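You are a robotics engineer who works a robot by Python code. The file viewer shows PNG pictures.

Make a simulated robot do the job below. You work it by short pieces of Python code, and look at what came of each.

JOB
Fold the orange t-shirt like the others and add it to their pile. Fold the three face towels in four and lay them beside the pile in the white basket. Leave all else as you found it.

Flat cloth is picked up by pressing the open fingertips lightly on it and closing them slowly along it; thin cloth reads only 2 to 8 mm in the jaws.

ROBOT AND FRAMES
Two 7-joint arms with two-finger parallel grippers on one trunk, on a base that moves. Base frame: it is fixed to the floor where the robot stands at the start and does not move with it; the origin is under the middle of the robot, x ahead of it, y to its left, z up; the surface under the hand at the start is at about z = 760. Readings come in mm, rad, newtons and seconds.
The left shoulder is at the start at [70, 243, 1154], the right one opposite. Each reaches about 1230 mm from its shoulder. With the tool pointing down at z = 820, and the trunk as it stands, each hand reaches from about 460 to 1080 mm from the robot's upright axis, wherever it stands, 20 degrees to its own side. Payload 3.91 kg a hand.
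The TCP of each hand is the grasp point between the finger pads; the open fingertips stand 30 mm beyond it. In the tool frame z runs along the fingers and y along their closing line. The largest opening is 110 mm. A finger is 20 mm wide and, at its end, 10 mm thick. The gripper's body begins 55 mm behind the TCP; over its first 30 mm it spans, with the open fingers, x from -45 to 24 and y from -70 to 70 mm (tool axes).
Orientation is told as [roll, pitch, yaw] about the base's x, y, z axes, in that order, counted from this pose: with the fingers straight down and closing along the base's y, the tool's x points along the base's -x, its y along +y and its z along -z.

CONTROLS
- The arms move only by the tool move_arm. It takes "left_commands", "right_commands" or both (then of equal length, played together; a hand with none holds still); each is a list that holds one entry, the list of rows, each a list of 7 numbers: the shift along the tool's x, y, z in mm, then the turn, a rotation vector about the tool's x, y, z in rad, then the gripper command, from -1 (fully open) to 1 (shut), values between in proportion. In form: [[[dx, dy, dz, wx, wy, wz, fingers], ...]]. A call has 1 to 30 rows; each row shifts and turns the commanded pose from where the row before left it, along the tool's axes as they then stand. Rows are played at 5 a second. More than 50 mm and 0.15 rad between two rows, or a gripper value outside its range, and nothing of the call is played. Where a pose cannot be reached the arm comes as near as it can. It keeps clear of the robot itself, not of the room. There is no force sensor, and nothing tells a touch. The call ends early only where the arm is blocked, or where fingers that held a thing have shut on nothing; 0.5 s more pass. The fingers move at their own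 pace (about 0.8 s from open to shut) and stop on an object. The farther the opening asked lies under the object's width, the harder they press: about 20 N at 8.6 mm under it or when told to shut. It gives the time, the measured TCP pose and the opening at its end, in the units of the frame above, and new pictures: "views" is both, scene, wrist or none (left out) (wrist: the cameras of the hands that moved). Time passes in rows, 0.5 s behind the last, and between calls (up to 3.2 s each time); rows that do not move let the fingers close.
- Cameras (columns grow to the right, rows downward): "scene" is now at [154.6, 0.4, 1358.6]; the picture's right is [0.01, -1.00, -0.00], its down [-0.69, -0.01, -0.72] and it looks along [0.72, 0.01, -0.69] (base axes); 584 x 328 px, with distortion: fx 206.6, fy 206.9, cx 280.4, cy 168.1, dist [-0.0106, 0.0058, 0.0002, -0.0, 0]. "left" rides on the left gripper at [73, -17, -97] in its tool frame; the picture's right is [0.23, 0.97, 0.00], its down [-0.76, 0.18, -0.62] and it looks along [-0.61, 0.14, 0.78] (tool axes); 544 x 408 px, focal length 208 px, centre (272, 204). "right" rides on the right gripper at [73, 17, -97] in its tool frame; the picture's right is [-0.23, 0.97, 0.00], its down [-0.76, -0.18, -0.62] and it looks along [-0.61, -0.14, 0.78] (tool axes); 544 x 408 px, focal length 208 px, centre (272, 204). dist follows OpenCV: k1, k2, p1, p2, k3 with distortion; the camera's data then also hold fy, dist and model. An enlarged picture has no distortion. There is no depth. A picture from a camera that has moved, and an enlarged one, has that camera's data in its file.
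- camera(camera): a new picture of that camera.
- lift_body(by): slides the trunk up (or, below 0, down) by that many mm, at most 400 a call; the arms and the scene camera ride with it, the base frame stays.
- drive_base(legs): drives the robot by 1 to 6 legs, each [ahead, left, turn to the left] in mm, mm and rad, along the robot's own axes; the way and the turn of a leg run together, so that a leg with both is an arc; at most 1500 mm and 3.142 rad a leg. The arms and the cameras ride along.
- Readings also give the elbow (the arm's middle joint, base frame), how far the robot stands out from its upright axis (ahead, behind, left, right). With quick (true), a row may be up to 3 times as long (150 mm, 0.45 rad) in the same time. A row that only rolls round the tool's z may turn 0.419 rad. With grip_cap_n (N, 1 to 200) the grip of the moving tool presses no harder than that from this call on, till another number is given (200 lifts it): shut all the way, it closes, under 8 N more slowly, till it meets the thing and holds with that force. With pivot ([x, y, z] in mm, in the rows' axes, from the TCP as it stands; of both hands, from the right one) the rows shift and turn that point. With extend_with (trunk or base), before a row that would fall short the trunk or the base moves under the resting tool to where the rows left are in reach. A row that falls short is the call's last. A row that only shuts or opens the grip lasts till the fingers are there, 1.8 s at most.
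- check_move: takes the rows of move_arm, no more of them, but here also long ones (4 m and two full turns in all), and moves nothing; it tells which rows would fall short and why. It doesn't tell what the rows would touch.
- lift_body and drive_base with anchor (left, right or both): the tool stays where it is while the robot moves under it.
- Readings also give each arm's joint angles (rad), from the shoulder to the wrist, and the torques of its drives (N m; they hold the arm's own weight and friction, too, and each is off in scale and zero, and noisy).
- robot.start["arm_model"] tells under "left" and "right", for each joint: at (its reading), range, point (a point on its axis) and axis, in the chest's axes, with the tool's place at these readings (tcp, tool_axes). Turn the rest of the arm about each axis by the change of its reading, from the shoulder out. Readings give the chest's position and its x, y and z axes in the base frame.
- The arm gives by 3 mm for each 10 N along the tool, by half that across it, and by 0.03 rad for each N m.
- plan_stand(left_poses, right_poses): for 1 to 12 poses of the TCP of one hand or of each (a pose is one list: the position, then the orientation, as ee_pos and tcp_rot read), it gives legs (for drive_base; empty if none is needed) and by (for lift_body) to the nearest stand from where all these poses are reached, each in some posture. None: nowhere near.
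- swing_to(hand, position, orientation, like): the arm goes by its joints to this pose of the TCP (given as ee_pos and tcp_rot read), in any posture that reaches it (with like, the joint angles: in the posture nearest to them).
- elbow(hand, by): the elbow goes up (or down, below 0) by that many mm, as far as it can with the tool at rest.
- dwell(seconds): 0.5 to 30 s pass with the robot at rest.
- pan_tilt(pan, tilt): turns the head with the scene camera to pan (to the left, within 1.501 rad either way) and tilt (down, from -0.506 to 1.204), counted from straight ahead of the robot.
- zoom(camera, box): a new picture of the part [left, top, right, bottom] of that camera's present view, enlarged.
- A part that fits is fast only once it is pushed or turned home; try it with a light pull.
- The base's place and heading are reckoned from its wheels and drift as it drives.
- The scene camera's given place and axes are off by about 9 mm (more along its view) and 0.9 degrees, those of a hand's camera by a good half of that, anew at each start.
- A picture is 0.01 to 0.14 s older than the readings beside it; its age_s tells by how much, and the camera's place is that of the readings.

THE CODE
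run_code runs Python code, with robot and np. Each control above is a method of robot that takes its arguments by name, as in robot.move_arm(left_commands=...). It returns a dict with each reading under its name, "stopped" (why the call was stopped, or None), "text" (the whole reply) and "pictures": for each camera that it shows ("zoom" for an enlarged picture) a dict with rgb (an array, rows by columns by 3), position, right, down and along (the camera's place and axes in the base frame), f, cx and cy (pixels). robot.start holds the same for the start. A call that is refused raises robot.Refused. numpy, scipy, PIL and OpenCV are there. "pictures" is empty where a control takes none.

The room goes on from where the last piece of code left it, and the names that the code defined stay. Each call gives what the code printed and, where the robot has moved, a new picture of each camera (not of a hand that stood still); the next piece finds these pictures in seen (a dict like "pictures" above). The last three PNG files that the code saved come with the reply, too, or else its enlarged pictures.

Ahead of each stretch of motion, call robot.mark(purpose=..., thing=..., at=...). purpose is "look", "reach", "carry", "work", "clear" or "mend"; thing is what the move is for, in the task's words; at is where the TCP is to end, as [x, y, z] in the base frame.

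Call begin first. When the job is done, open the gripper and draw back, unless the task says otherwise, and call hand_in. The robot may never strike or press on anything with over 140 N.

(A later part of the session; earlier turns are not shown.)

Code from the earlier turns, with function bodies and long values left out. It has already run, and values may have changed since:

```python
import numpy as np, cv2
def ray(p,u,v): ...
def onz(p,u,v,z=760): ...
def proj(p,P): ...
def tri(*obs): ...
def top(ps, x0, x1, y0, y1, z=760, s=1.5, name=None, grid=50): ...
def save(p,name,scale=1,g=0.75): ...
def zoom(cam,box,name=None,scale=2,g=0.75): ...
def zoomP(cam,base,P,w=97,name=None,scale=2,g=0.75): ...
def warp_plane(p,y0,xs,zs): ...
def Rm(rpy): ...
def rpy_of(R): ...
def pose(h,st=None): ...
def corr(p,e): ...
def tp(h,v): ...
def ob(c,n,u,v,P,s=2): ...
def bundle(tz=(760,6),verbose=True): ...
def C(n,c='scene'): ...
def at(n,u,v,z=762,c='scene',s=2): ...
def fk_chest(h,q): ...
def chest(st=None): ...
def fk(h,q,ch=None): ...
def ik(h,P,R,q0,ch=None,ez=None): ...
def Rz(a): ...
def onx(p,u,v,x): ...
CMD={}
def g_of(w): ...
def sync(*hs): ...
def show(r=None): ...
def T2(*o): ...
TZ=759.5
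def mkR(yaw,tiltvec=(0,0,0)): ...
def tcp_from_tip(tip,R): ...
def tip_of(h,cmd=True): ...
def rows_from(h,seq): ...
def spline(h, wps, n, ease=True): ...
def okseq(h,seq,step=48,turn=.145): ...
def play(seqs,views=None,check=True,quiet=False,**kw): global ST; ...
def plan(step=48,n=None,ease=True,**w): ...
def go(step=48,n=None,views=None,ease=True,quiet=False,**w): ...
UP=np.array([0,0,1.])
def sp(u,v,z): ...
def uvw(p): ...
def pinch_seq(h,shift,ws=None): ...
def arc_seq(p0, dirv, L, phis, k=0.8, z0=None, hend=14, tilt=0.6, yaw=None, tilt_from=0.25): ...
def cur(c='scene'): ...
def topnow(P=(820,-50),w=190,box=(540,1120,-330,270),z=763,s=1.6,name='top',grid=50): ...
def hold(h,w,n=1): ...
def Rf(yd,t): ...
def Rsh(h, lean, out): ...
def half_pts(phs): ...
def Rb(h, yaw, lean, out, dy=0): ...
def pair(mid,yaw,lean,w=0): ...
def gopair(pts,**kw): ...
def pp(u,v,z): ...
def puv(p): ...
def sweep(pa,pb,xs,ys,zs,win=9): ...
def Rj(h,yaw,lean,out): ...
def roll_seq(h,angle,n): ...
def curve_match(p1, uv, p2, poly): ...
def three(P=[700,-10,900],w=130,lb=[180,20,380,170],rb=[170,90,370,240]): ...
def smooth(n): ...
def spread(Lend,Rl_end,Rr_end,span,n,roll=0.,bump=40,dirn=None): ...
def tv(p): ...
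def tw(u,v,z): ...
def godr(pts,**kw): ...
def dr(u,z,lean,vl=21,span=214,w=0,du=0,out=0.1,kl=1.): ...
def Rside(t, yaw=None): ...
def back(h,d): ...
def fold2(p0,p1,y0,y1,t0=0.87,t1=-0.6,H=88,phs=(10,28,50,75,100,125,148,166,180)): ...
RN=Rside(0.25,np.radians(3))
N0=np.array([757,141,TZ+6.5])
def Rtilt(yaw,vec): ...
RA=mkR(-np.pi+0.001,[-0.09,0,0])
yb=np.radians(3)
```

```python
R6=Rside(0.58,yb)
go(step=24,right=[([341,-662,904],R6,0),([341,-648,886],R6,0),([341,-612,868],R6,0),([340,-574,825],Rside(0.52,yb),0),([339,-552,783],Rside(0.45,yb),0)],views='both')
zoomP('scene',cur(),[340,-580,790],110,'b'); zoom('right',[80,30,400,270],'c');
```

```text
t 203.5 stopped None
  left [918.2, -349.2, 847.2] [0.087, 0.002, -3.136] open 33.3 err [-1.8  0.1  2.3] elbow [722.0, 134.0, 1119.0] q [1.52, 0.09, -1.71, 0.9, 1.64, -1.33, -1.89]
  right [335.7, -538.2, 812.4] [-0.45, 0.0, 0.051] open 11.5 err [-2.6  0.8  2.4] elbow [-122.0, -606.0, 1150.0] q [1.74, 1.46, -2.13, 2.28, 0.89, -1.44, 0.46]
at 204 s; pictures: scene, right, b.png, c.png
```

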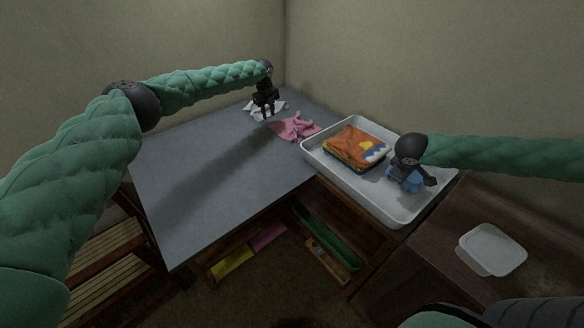

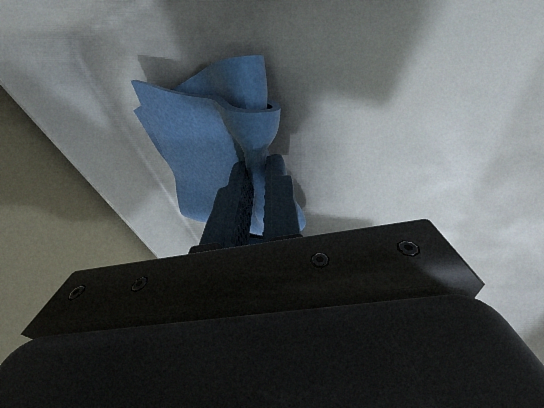

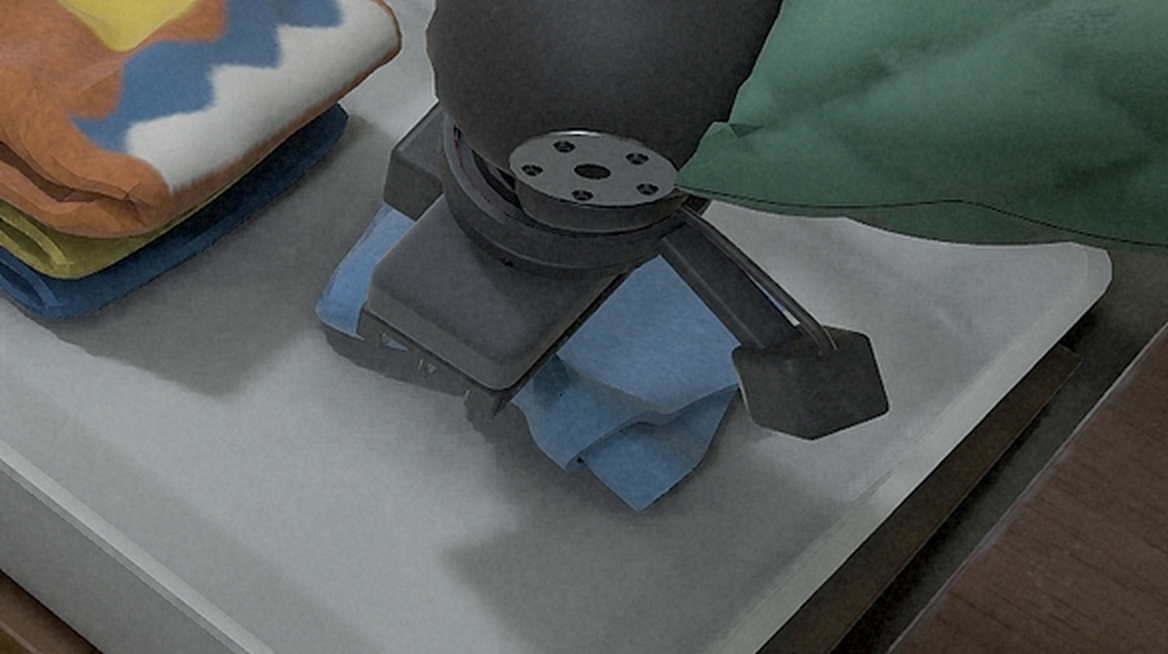

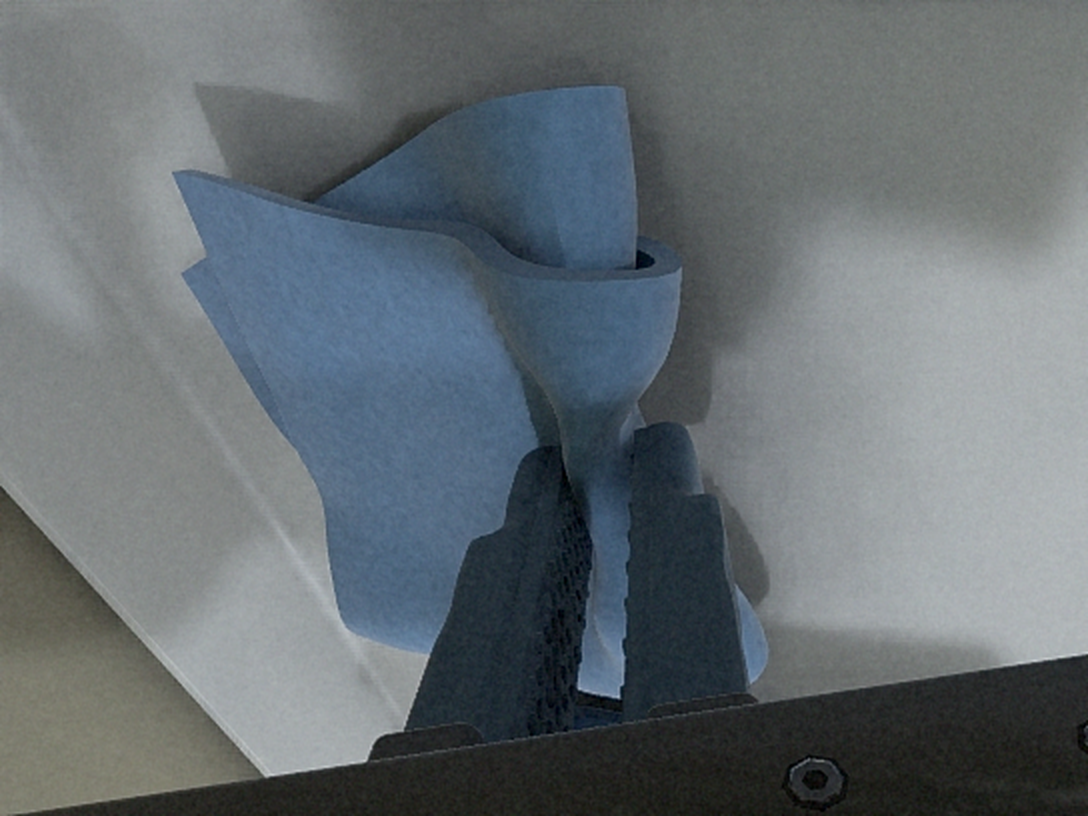

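```python
for nm,o in [('farleft',[('b','scene',318,312),('c','right',766,655)]),('noseIn',[('b','scene',638,511),('c','right',625,88)]),('noseOut',[('b','scene',572,470),('c','right',680,272)])]:
    X,e=T2(*o); print(nm,X.round(1),e)
zoom('right',[260,170,340,250],'c'); zoomP('scene',cur(),[395,-540,780],45,'b');
```

```text
farleft [ 390.5 -526.9  774.8] [0.4, 0.4]
noseIn [ 275.  -539.4  774.2] [0.8, 0.8]
noseOut [ 297.9 -532.   779.6] [0.9, 0.9]
at 204 s; pictures: c.png, b.png
```

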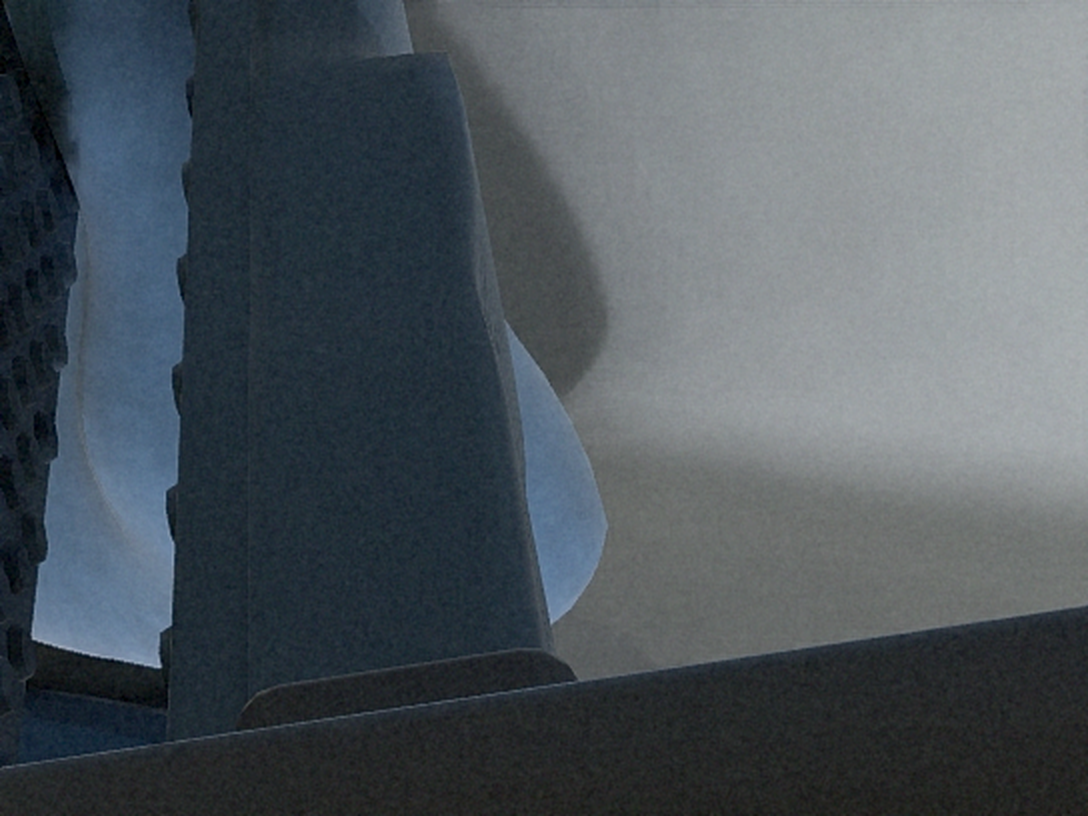

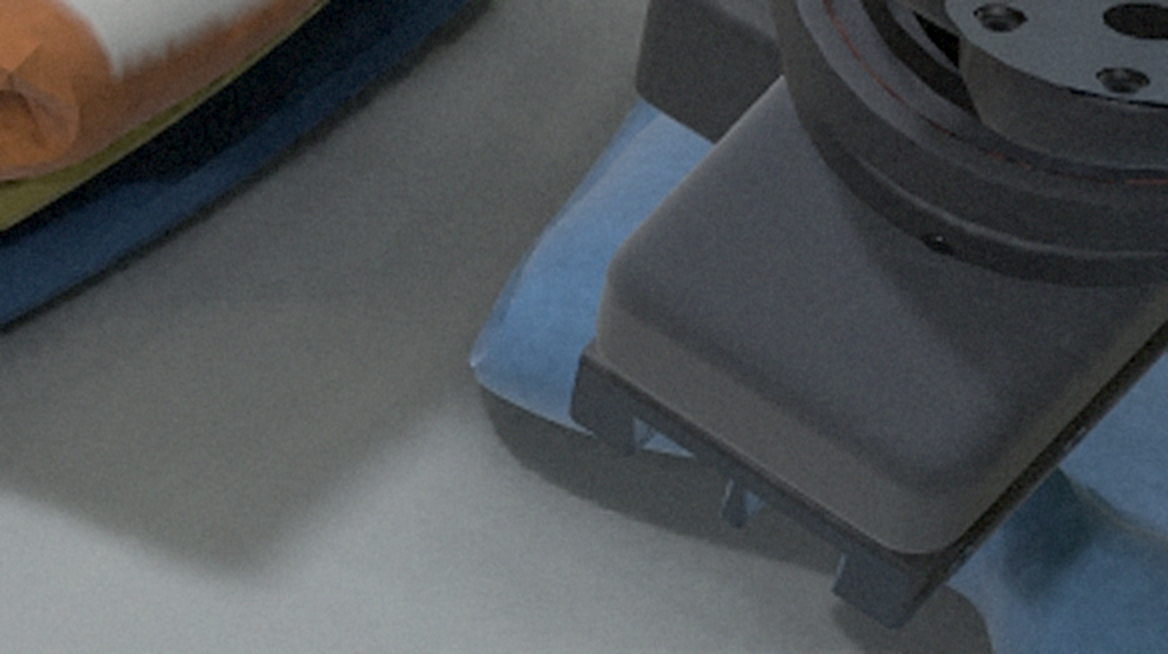

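```python
RA=mkR(-np.pi-0.06,[-0.085,0,0]); A0_=np.array([917.5,-358.5,TZ-1.5]); Rr=CMD['right'][1]
robot.mark(purpose='clear',thing='folded blue face towel',at=[345,-490,900])
s=plan(step=8,right=[([339,-552,778],Rr,0)]); P,R,_=s['right'][-1]; s['right']+=[(P,R,w) for w in (22,34,34)]
play(s,quiet=True)
robot.mark(purpose='reach',thing='pink face towel',at=list(A0_+UP*30))
go(step=24,right=[([339,-535,812],Rr,36),([350,-500,890],Rside(0.2,yb),40)],left=[(A0_+UP*14,RA,34),(A0_,RA,34)],views='both')
topnow(P=(340,-580),w=100,box=(220,460,-720,-470),z=778,s=3.6,grid=20); zoom('right',[60,0,380,240],'c'); zoom('left',[170,70,370,220],'a');
```

```text
t 206.7 stopped None
  left [915.7, -356.6, 792.6] [0.089, 0.005, 3.086] open 33.3 err [-1.8 -0.6  4.7] elbow [711.1, 117.0, 1088.0] q [1.46, 0.05, -1.73, 0.83, 1.62, -1.28, -1.98]
  right [346.7, -493.1, 921.9] [-0.203, 0.002, 0.052] open 39.5 err [-3.   0.9  2.5] elbow [-134.0, -603.0, 1164.0] q [1.84, 1.48, -1.95, 2.32, 1.31, -1.55, 0.35]
at 207 s; pictures: scene, right, left, top.png, c.png, a.png
```

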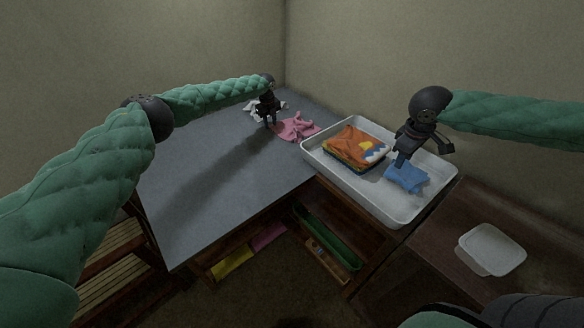

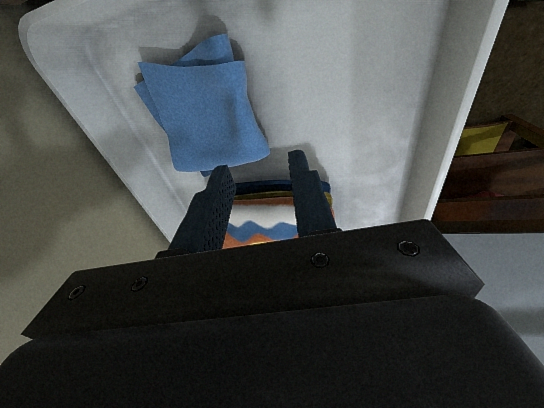

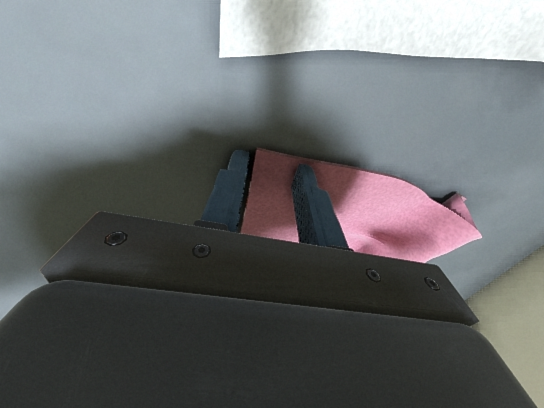

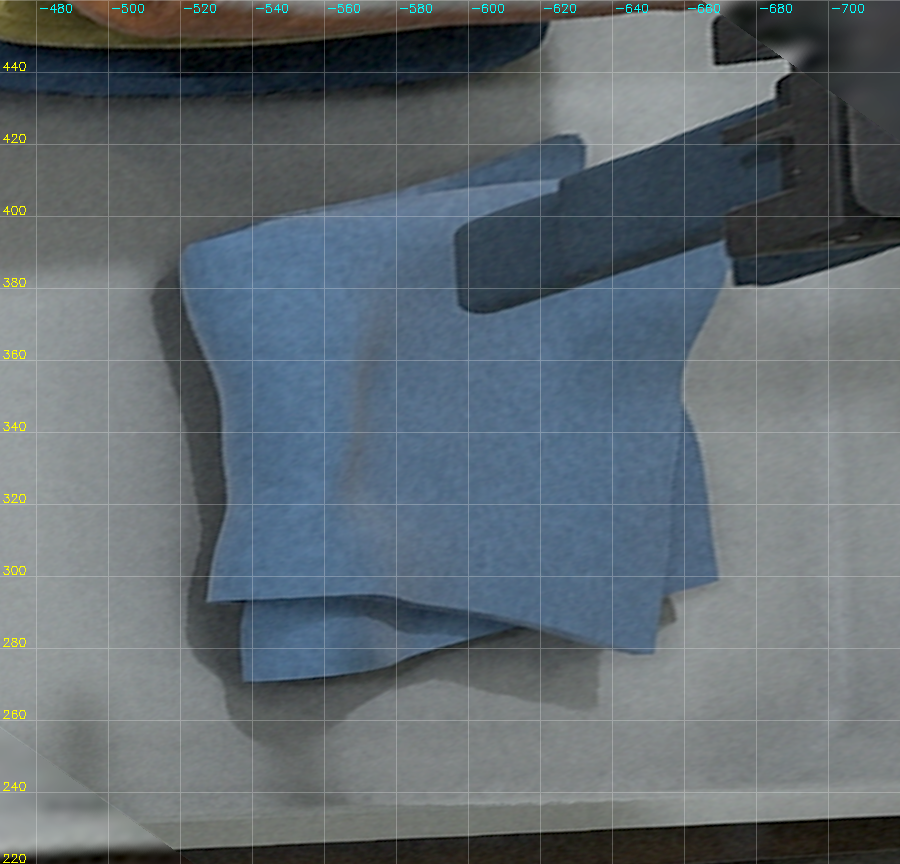

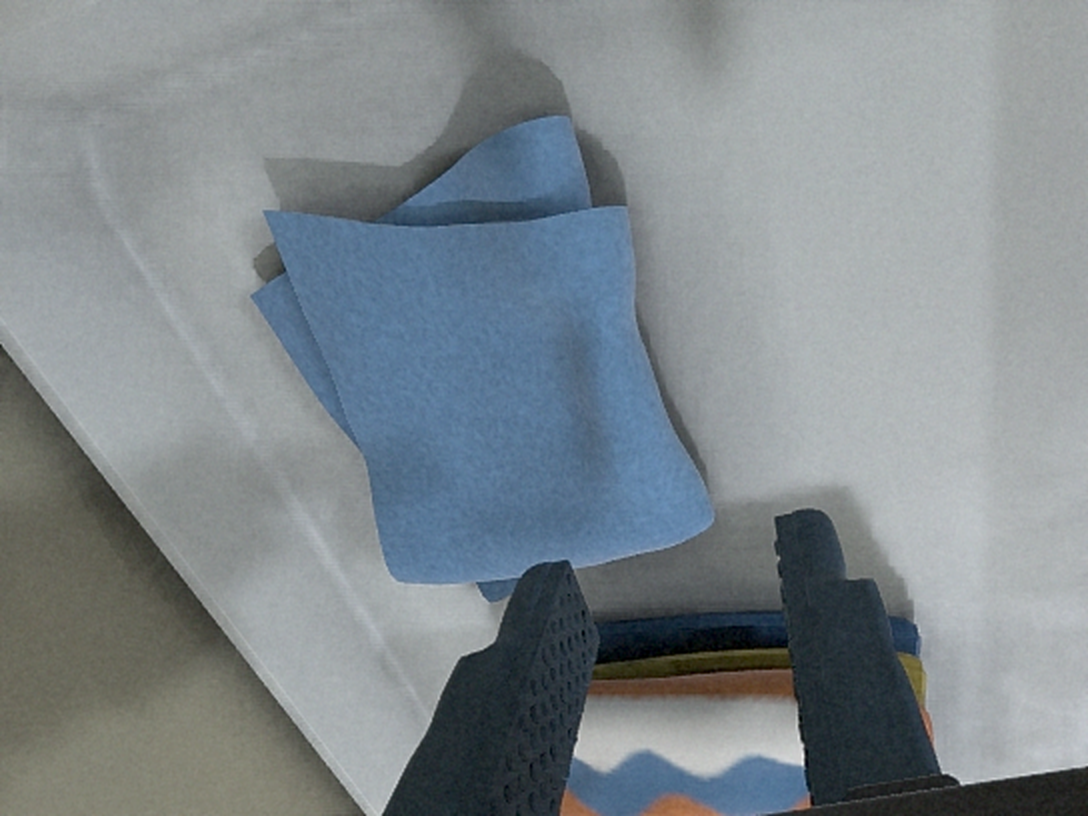

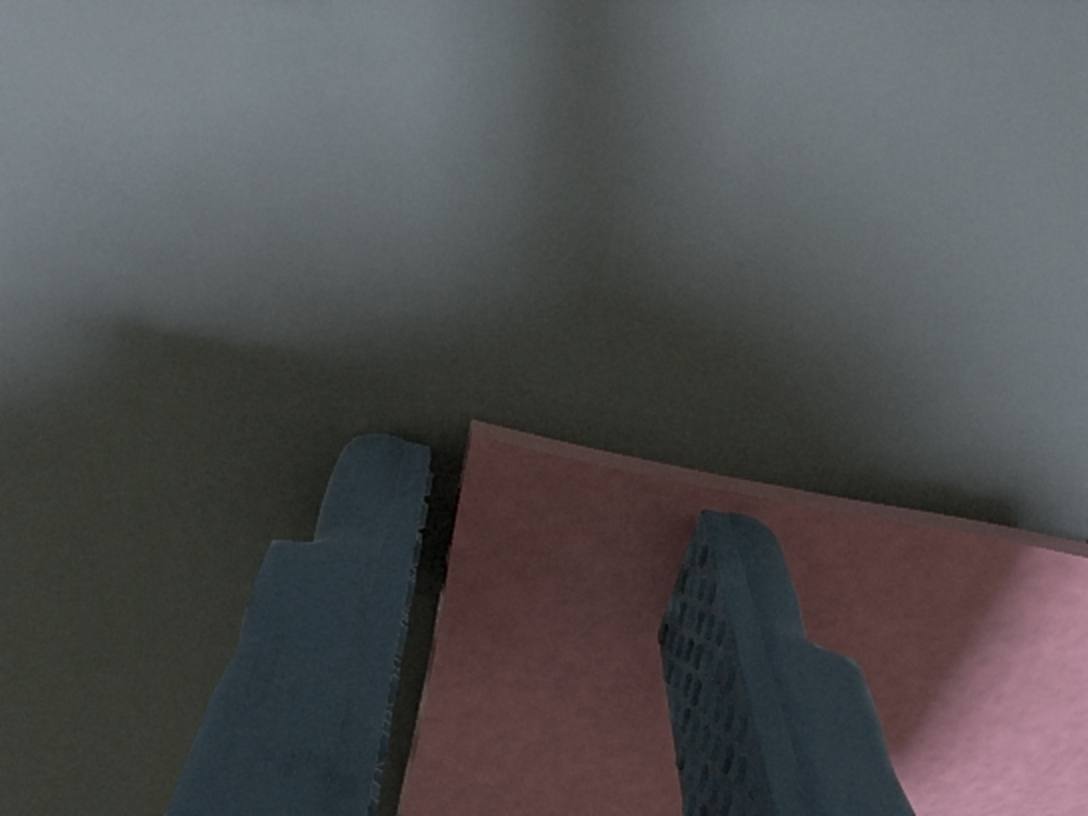

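```python
robot.mark(purpose='carry',thing='pink face towel',at=[740,30,1110])
play({'left':pinch_seq('left',np.array([0,-5,0.]),[28,22,16,10,0,0])},views='wrist'); zoom('left',[170,70,370,220],'a');
```

```text
t 208.6 stopped None
  left [915.8, -361.8, 792.8] [0.089, 0.0, 3.08] open 4.5 err [-1.7 -0.8  4.9] elbow [707.0, 110.0, 1086.0] q [1.45, 0.04, -1.72, 0.8, 1.63, -1.29, -1.99]
  right [347.1, -493.1, 921.9] [-0.204, 0.002, 0.052] open 39.5 err [-2.6  0.9  2.5] elbow [-133.0, -603.0, 1164.0] q [1.84, 1.48, -1.95, 2.32, 1.31, -1.55, 0.35]
at 209 s; pictures: scene, left, a.png
```

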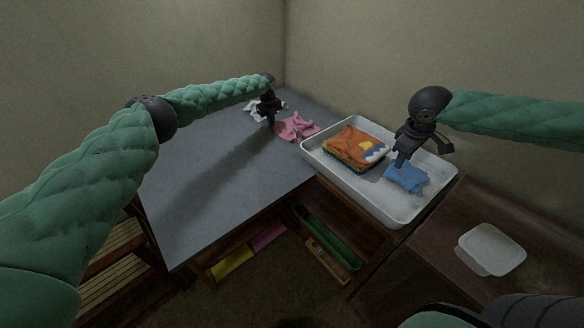

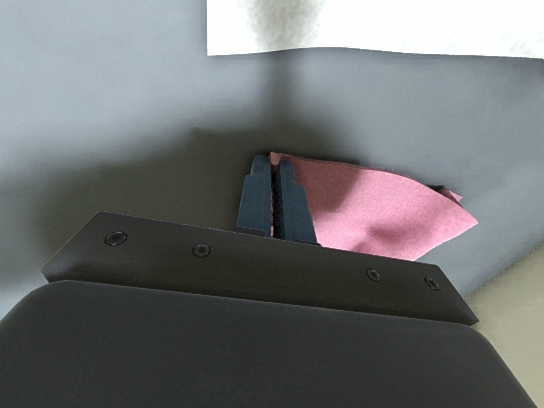

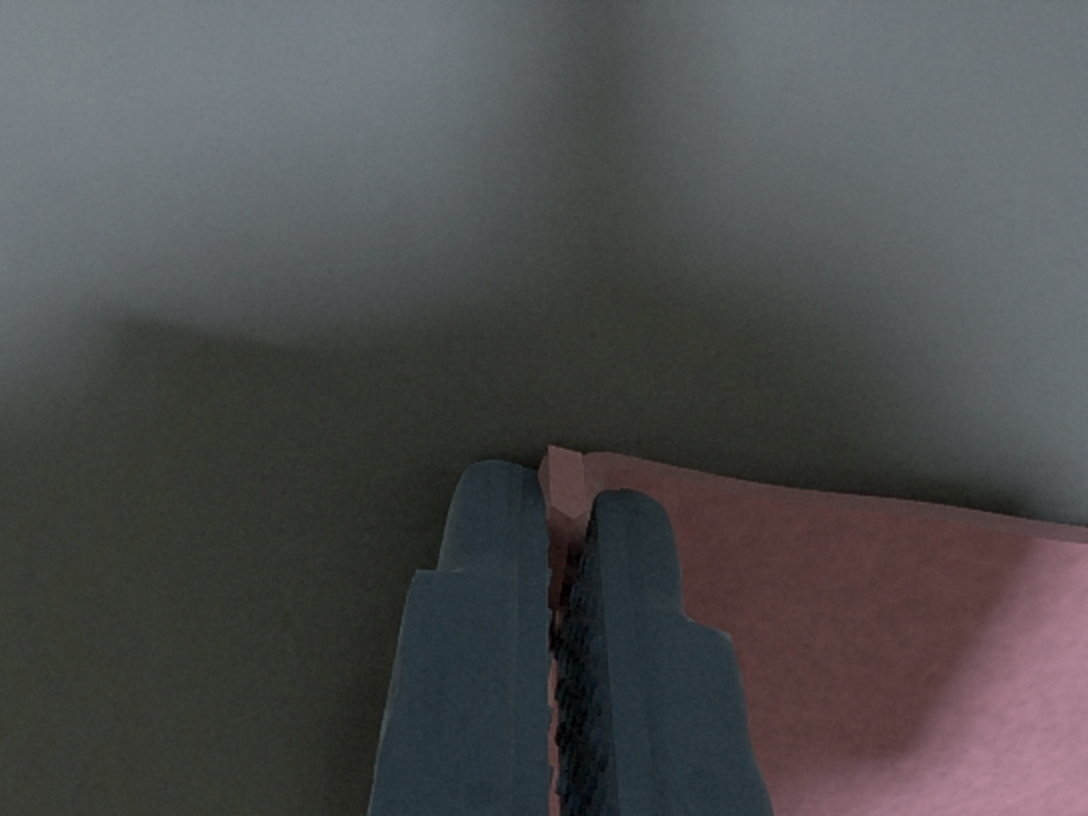

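```python
go(step=46,left=[([912,-345,850],RA,0),([875,-270,1010],mkR(-2.7),0),([800,-110,1120],mkR(-2.1),0),([745,30,1088],Rj('left',0,0,0),0)],
   right=[([400,-480,960],mkR(0.35,[0,0,0]),44),([540,-390,975],mkR(1.0,[0.45,0,0]),52),([715,-235,915],Rj('right',0,0,0.95),56)],views='both')
three([740,20,930],180,[150,0,410,195],[150,70,390,250])
```

```text
t 213.6 stopped None
  left [743.7, 31.9, 1119.5] [0.0, 0.003, -1.573] open 4.2 err [-1.3  1.9  1.5] elbow [716.0, 537.0, 1305.0] q [1.98, 0.83, -1.74, 2.02, 1.87, -1.57, 0.04]
  right [713.2, -259.0, 933.3] [0.012, -0.946, 1.56] open 54.6 err [-1.8  0.4  0.8] elbow [237.0, -578.0, 1108.0] q [1.46, 0.78, -1.6, 1.64, 2.41, -1.17, -1.4]
at 216 s; pictures: scene, right, left, b.png, a.png, c.png
```

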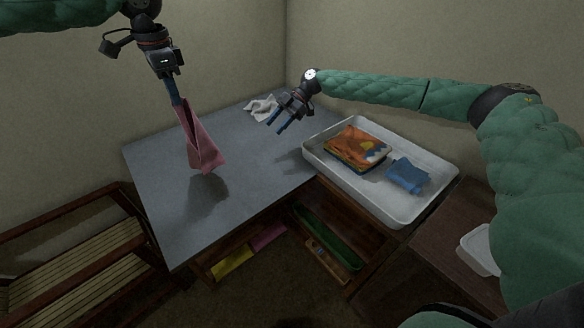

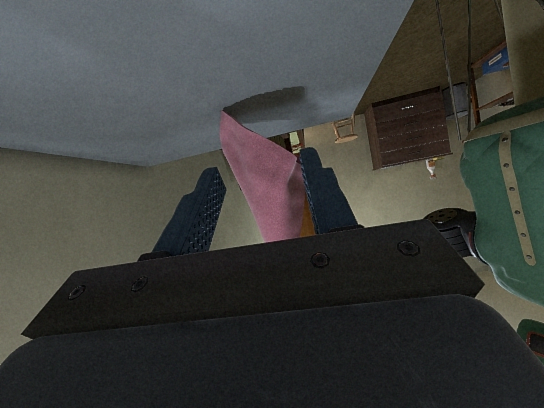

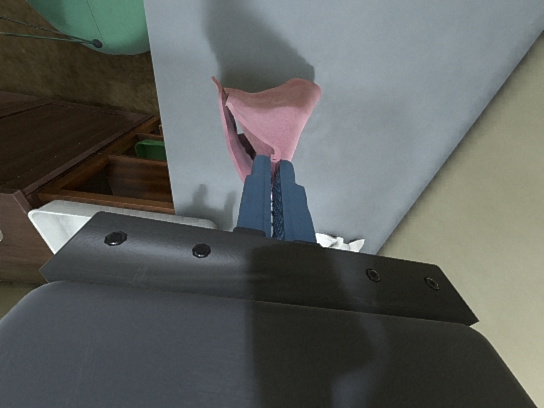

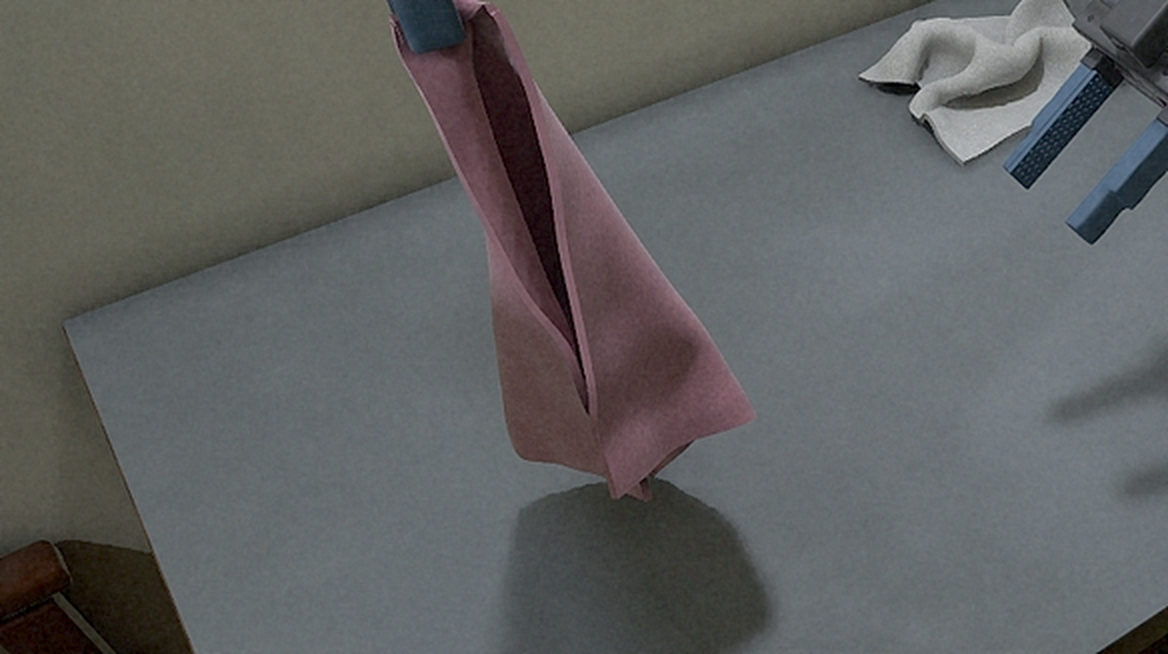

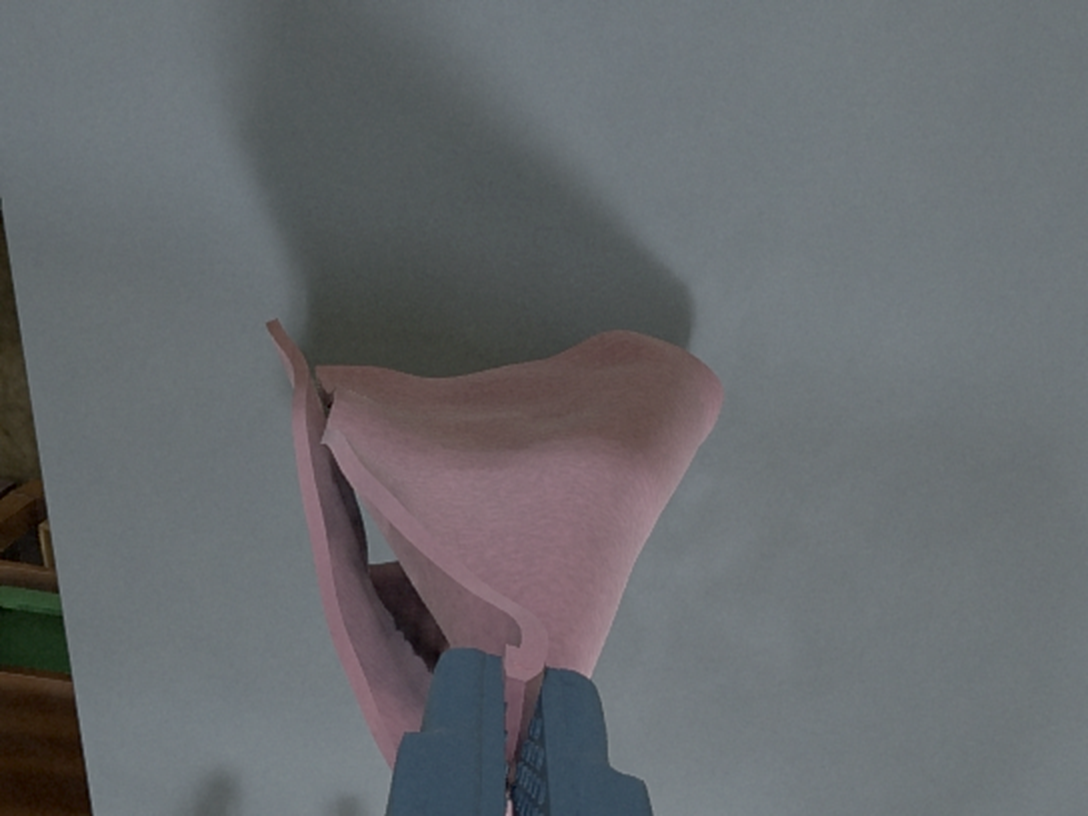

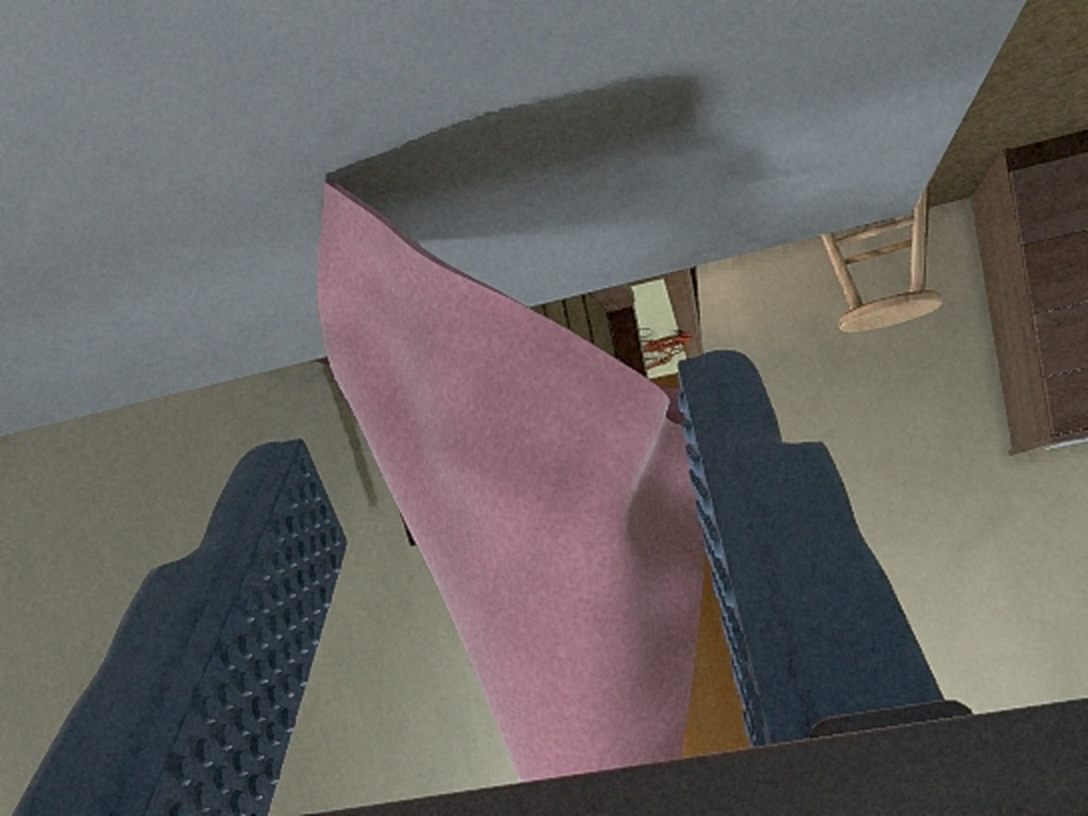

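```python
for nm,o in [('B',[('b','scene',614,497),('a','left',272,322)]),('D',[('b','scene',647,498),('a','left',317,367)])]:
    X,e=T2(*o); print(nm,X.round(1),e)
robot.mark(purpose='work',thing='pink face towel',at=[745,30,1120])
play({'left':roll_seq('left',-2.55,10)},views='both')
three([740,0,930],170,[150,0,410,195],[150,70,390,250])
```

```text
B [663.   44.  893.1] [3.2, 3.2]
D [674.9  29.4 871.4] [3.9, 3.9]
t 218.5 stopped None
  left [743.7, 31.5, 1119.8] [-0.002, 0.0, 0.977] open 4.2 err [-1.3  1.5  1.8] elbow [692.0, 534.0, 1371.0] q [2.17, 0.79, -1.98, 2.02, 1.95, -1.43, 2.54]
  right [713.2, -259.1, 933.4] [0.012, -0.946, 1.56] open 54.6 err [-1.8  0.3  0.9] elbow [237.0, -578.0, 1107.0] q [1.46, 0.78, -1.6, 1.64, 2.41, -1.17, -1.4]
at 220 s; pictures: scene, left, b.png, a.png, c.png
```

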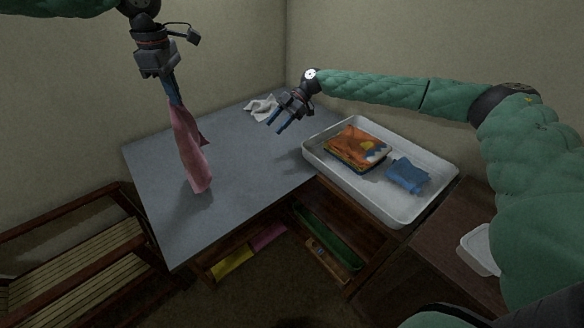

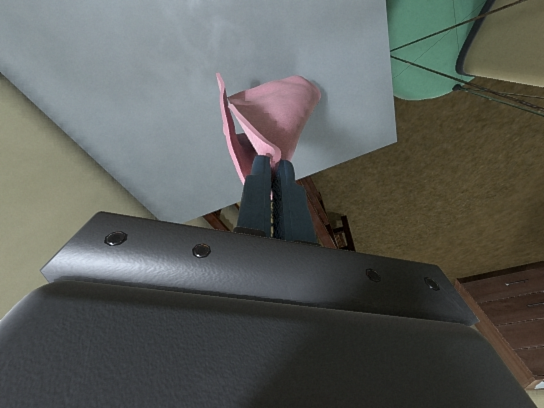

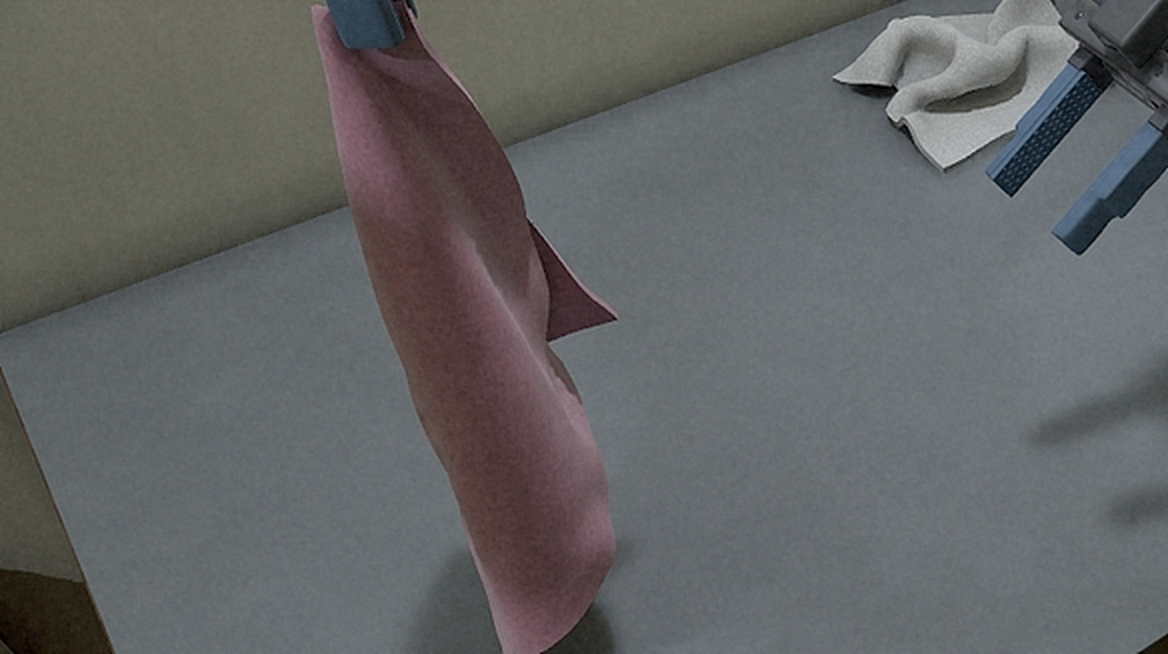

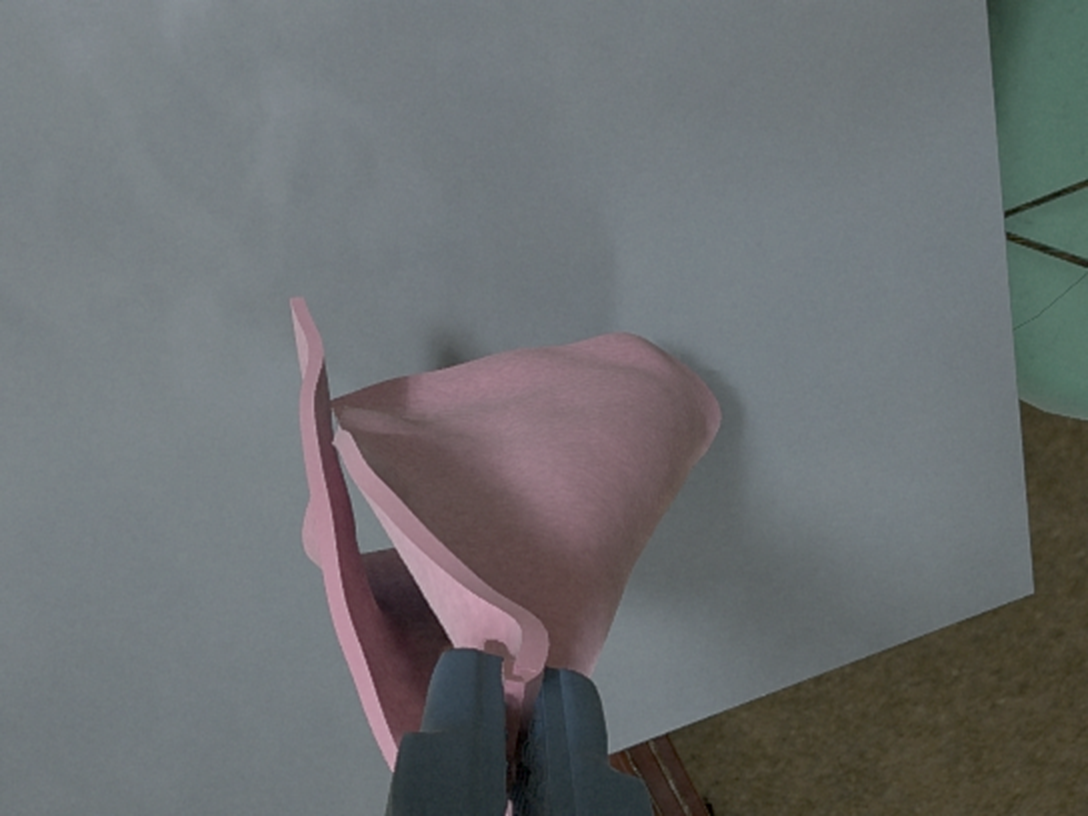

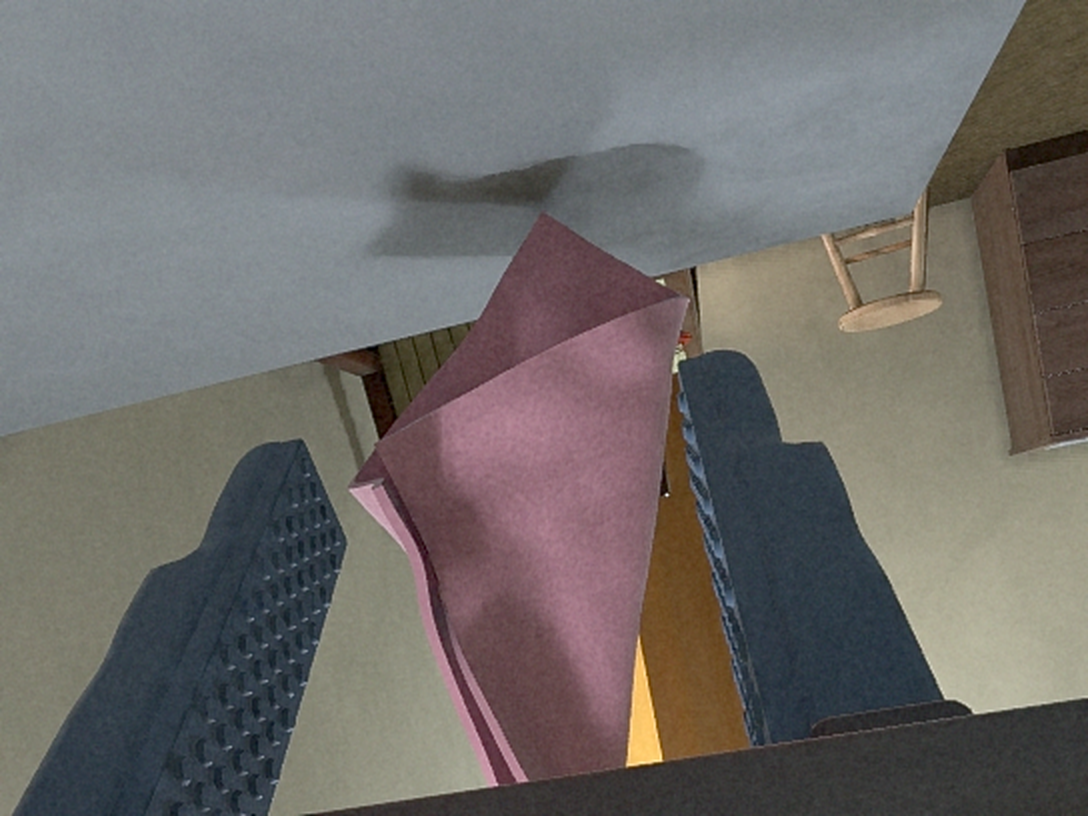

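```python
Bc,e=T2(('b','scene',617,319),('a','left',297,299),('c','right',378,485)); print(Bc,e)
print('D',T2(('a','left',330,402),('c','right',378,445)),'R',T2(('b','scene',515,670),('c','right',545,213)))
for uv in [(580,285),(530,222)]: print('edge up',curve_match(('b','scene'),uv,('a','left'),[(297,299),(315,350),(305,410),(318,490),(335,590),(390,765)]))
print('edge low',curve_match(('b','scene'),(550,341),('c','right'),[(378,485),(352,487),(375,450)]))
RQ=Rj('right',0.0,0,1.0)
robot.mark(purpose='reach',thing='pink face towel',at=list(Bc))
go(step=42,left=[([745,30,1066],CMD['left'][1],0)],right=[(Bc+[0,8,-10]-RQ[:,2]*30,RQ,44)],views='both')
three([760,-10,900],120,[150,20,380,192],[170,90,370,240])
```

```text
[793.90100113 -28.34744897 889.11107993] [1.9, 2.0, 1.1]
D (array([802.46363   ,   5.27308194, 869.95052578]), [2.4, 2.4]) R (array([718.91877845,  89.98821674, 761.0557866 ]), [2.0, 2.0])
edge up (array([790.4, -16.7, 917.5]), 0.0)
edge up (array([790.2,  -4.1, 961. ]), 0.0)
edge low (array([808. ,   3.7, 878.5]), 0.0)
t 223.3 stopped None
  left [743.9, 31.7, 1097.7] [-0.002, 0.002, 0.974] open 4.2 err [-1.1  1.7  1.7] elbow [697.0, 531.0, 1364.0] q [2.15, 0.79, -1.99, 2.03, 1.92, -1.4, 2.55]
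  right [792.1, -70.1, 912.0] [0.004, -0.998, 1.567] open 43.7 err [-1.8  0.7  0.5] elbow [365.0, -496.0, 1088.0] q [1.44, 0.5, -1.63, 1.58, 2.4, -0.96, -1.3]
at 224 s; pictures: scene, right, left, b.png, a.png, c.png
```

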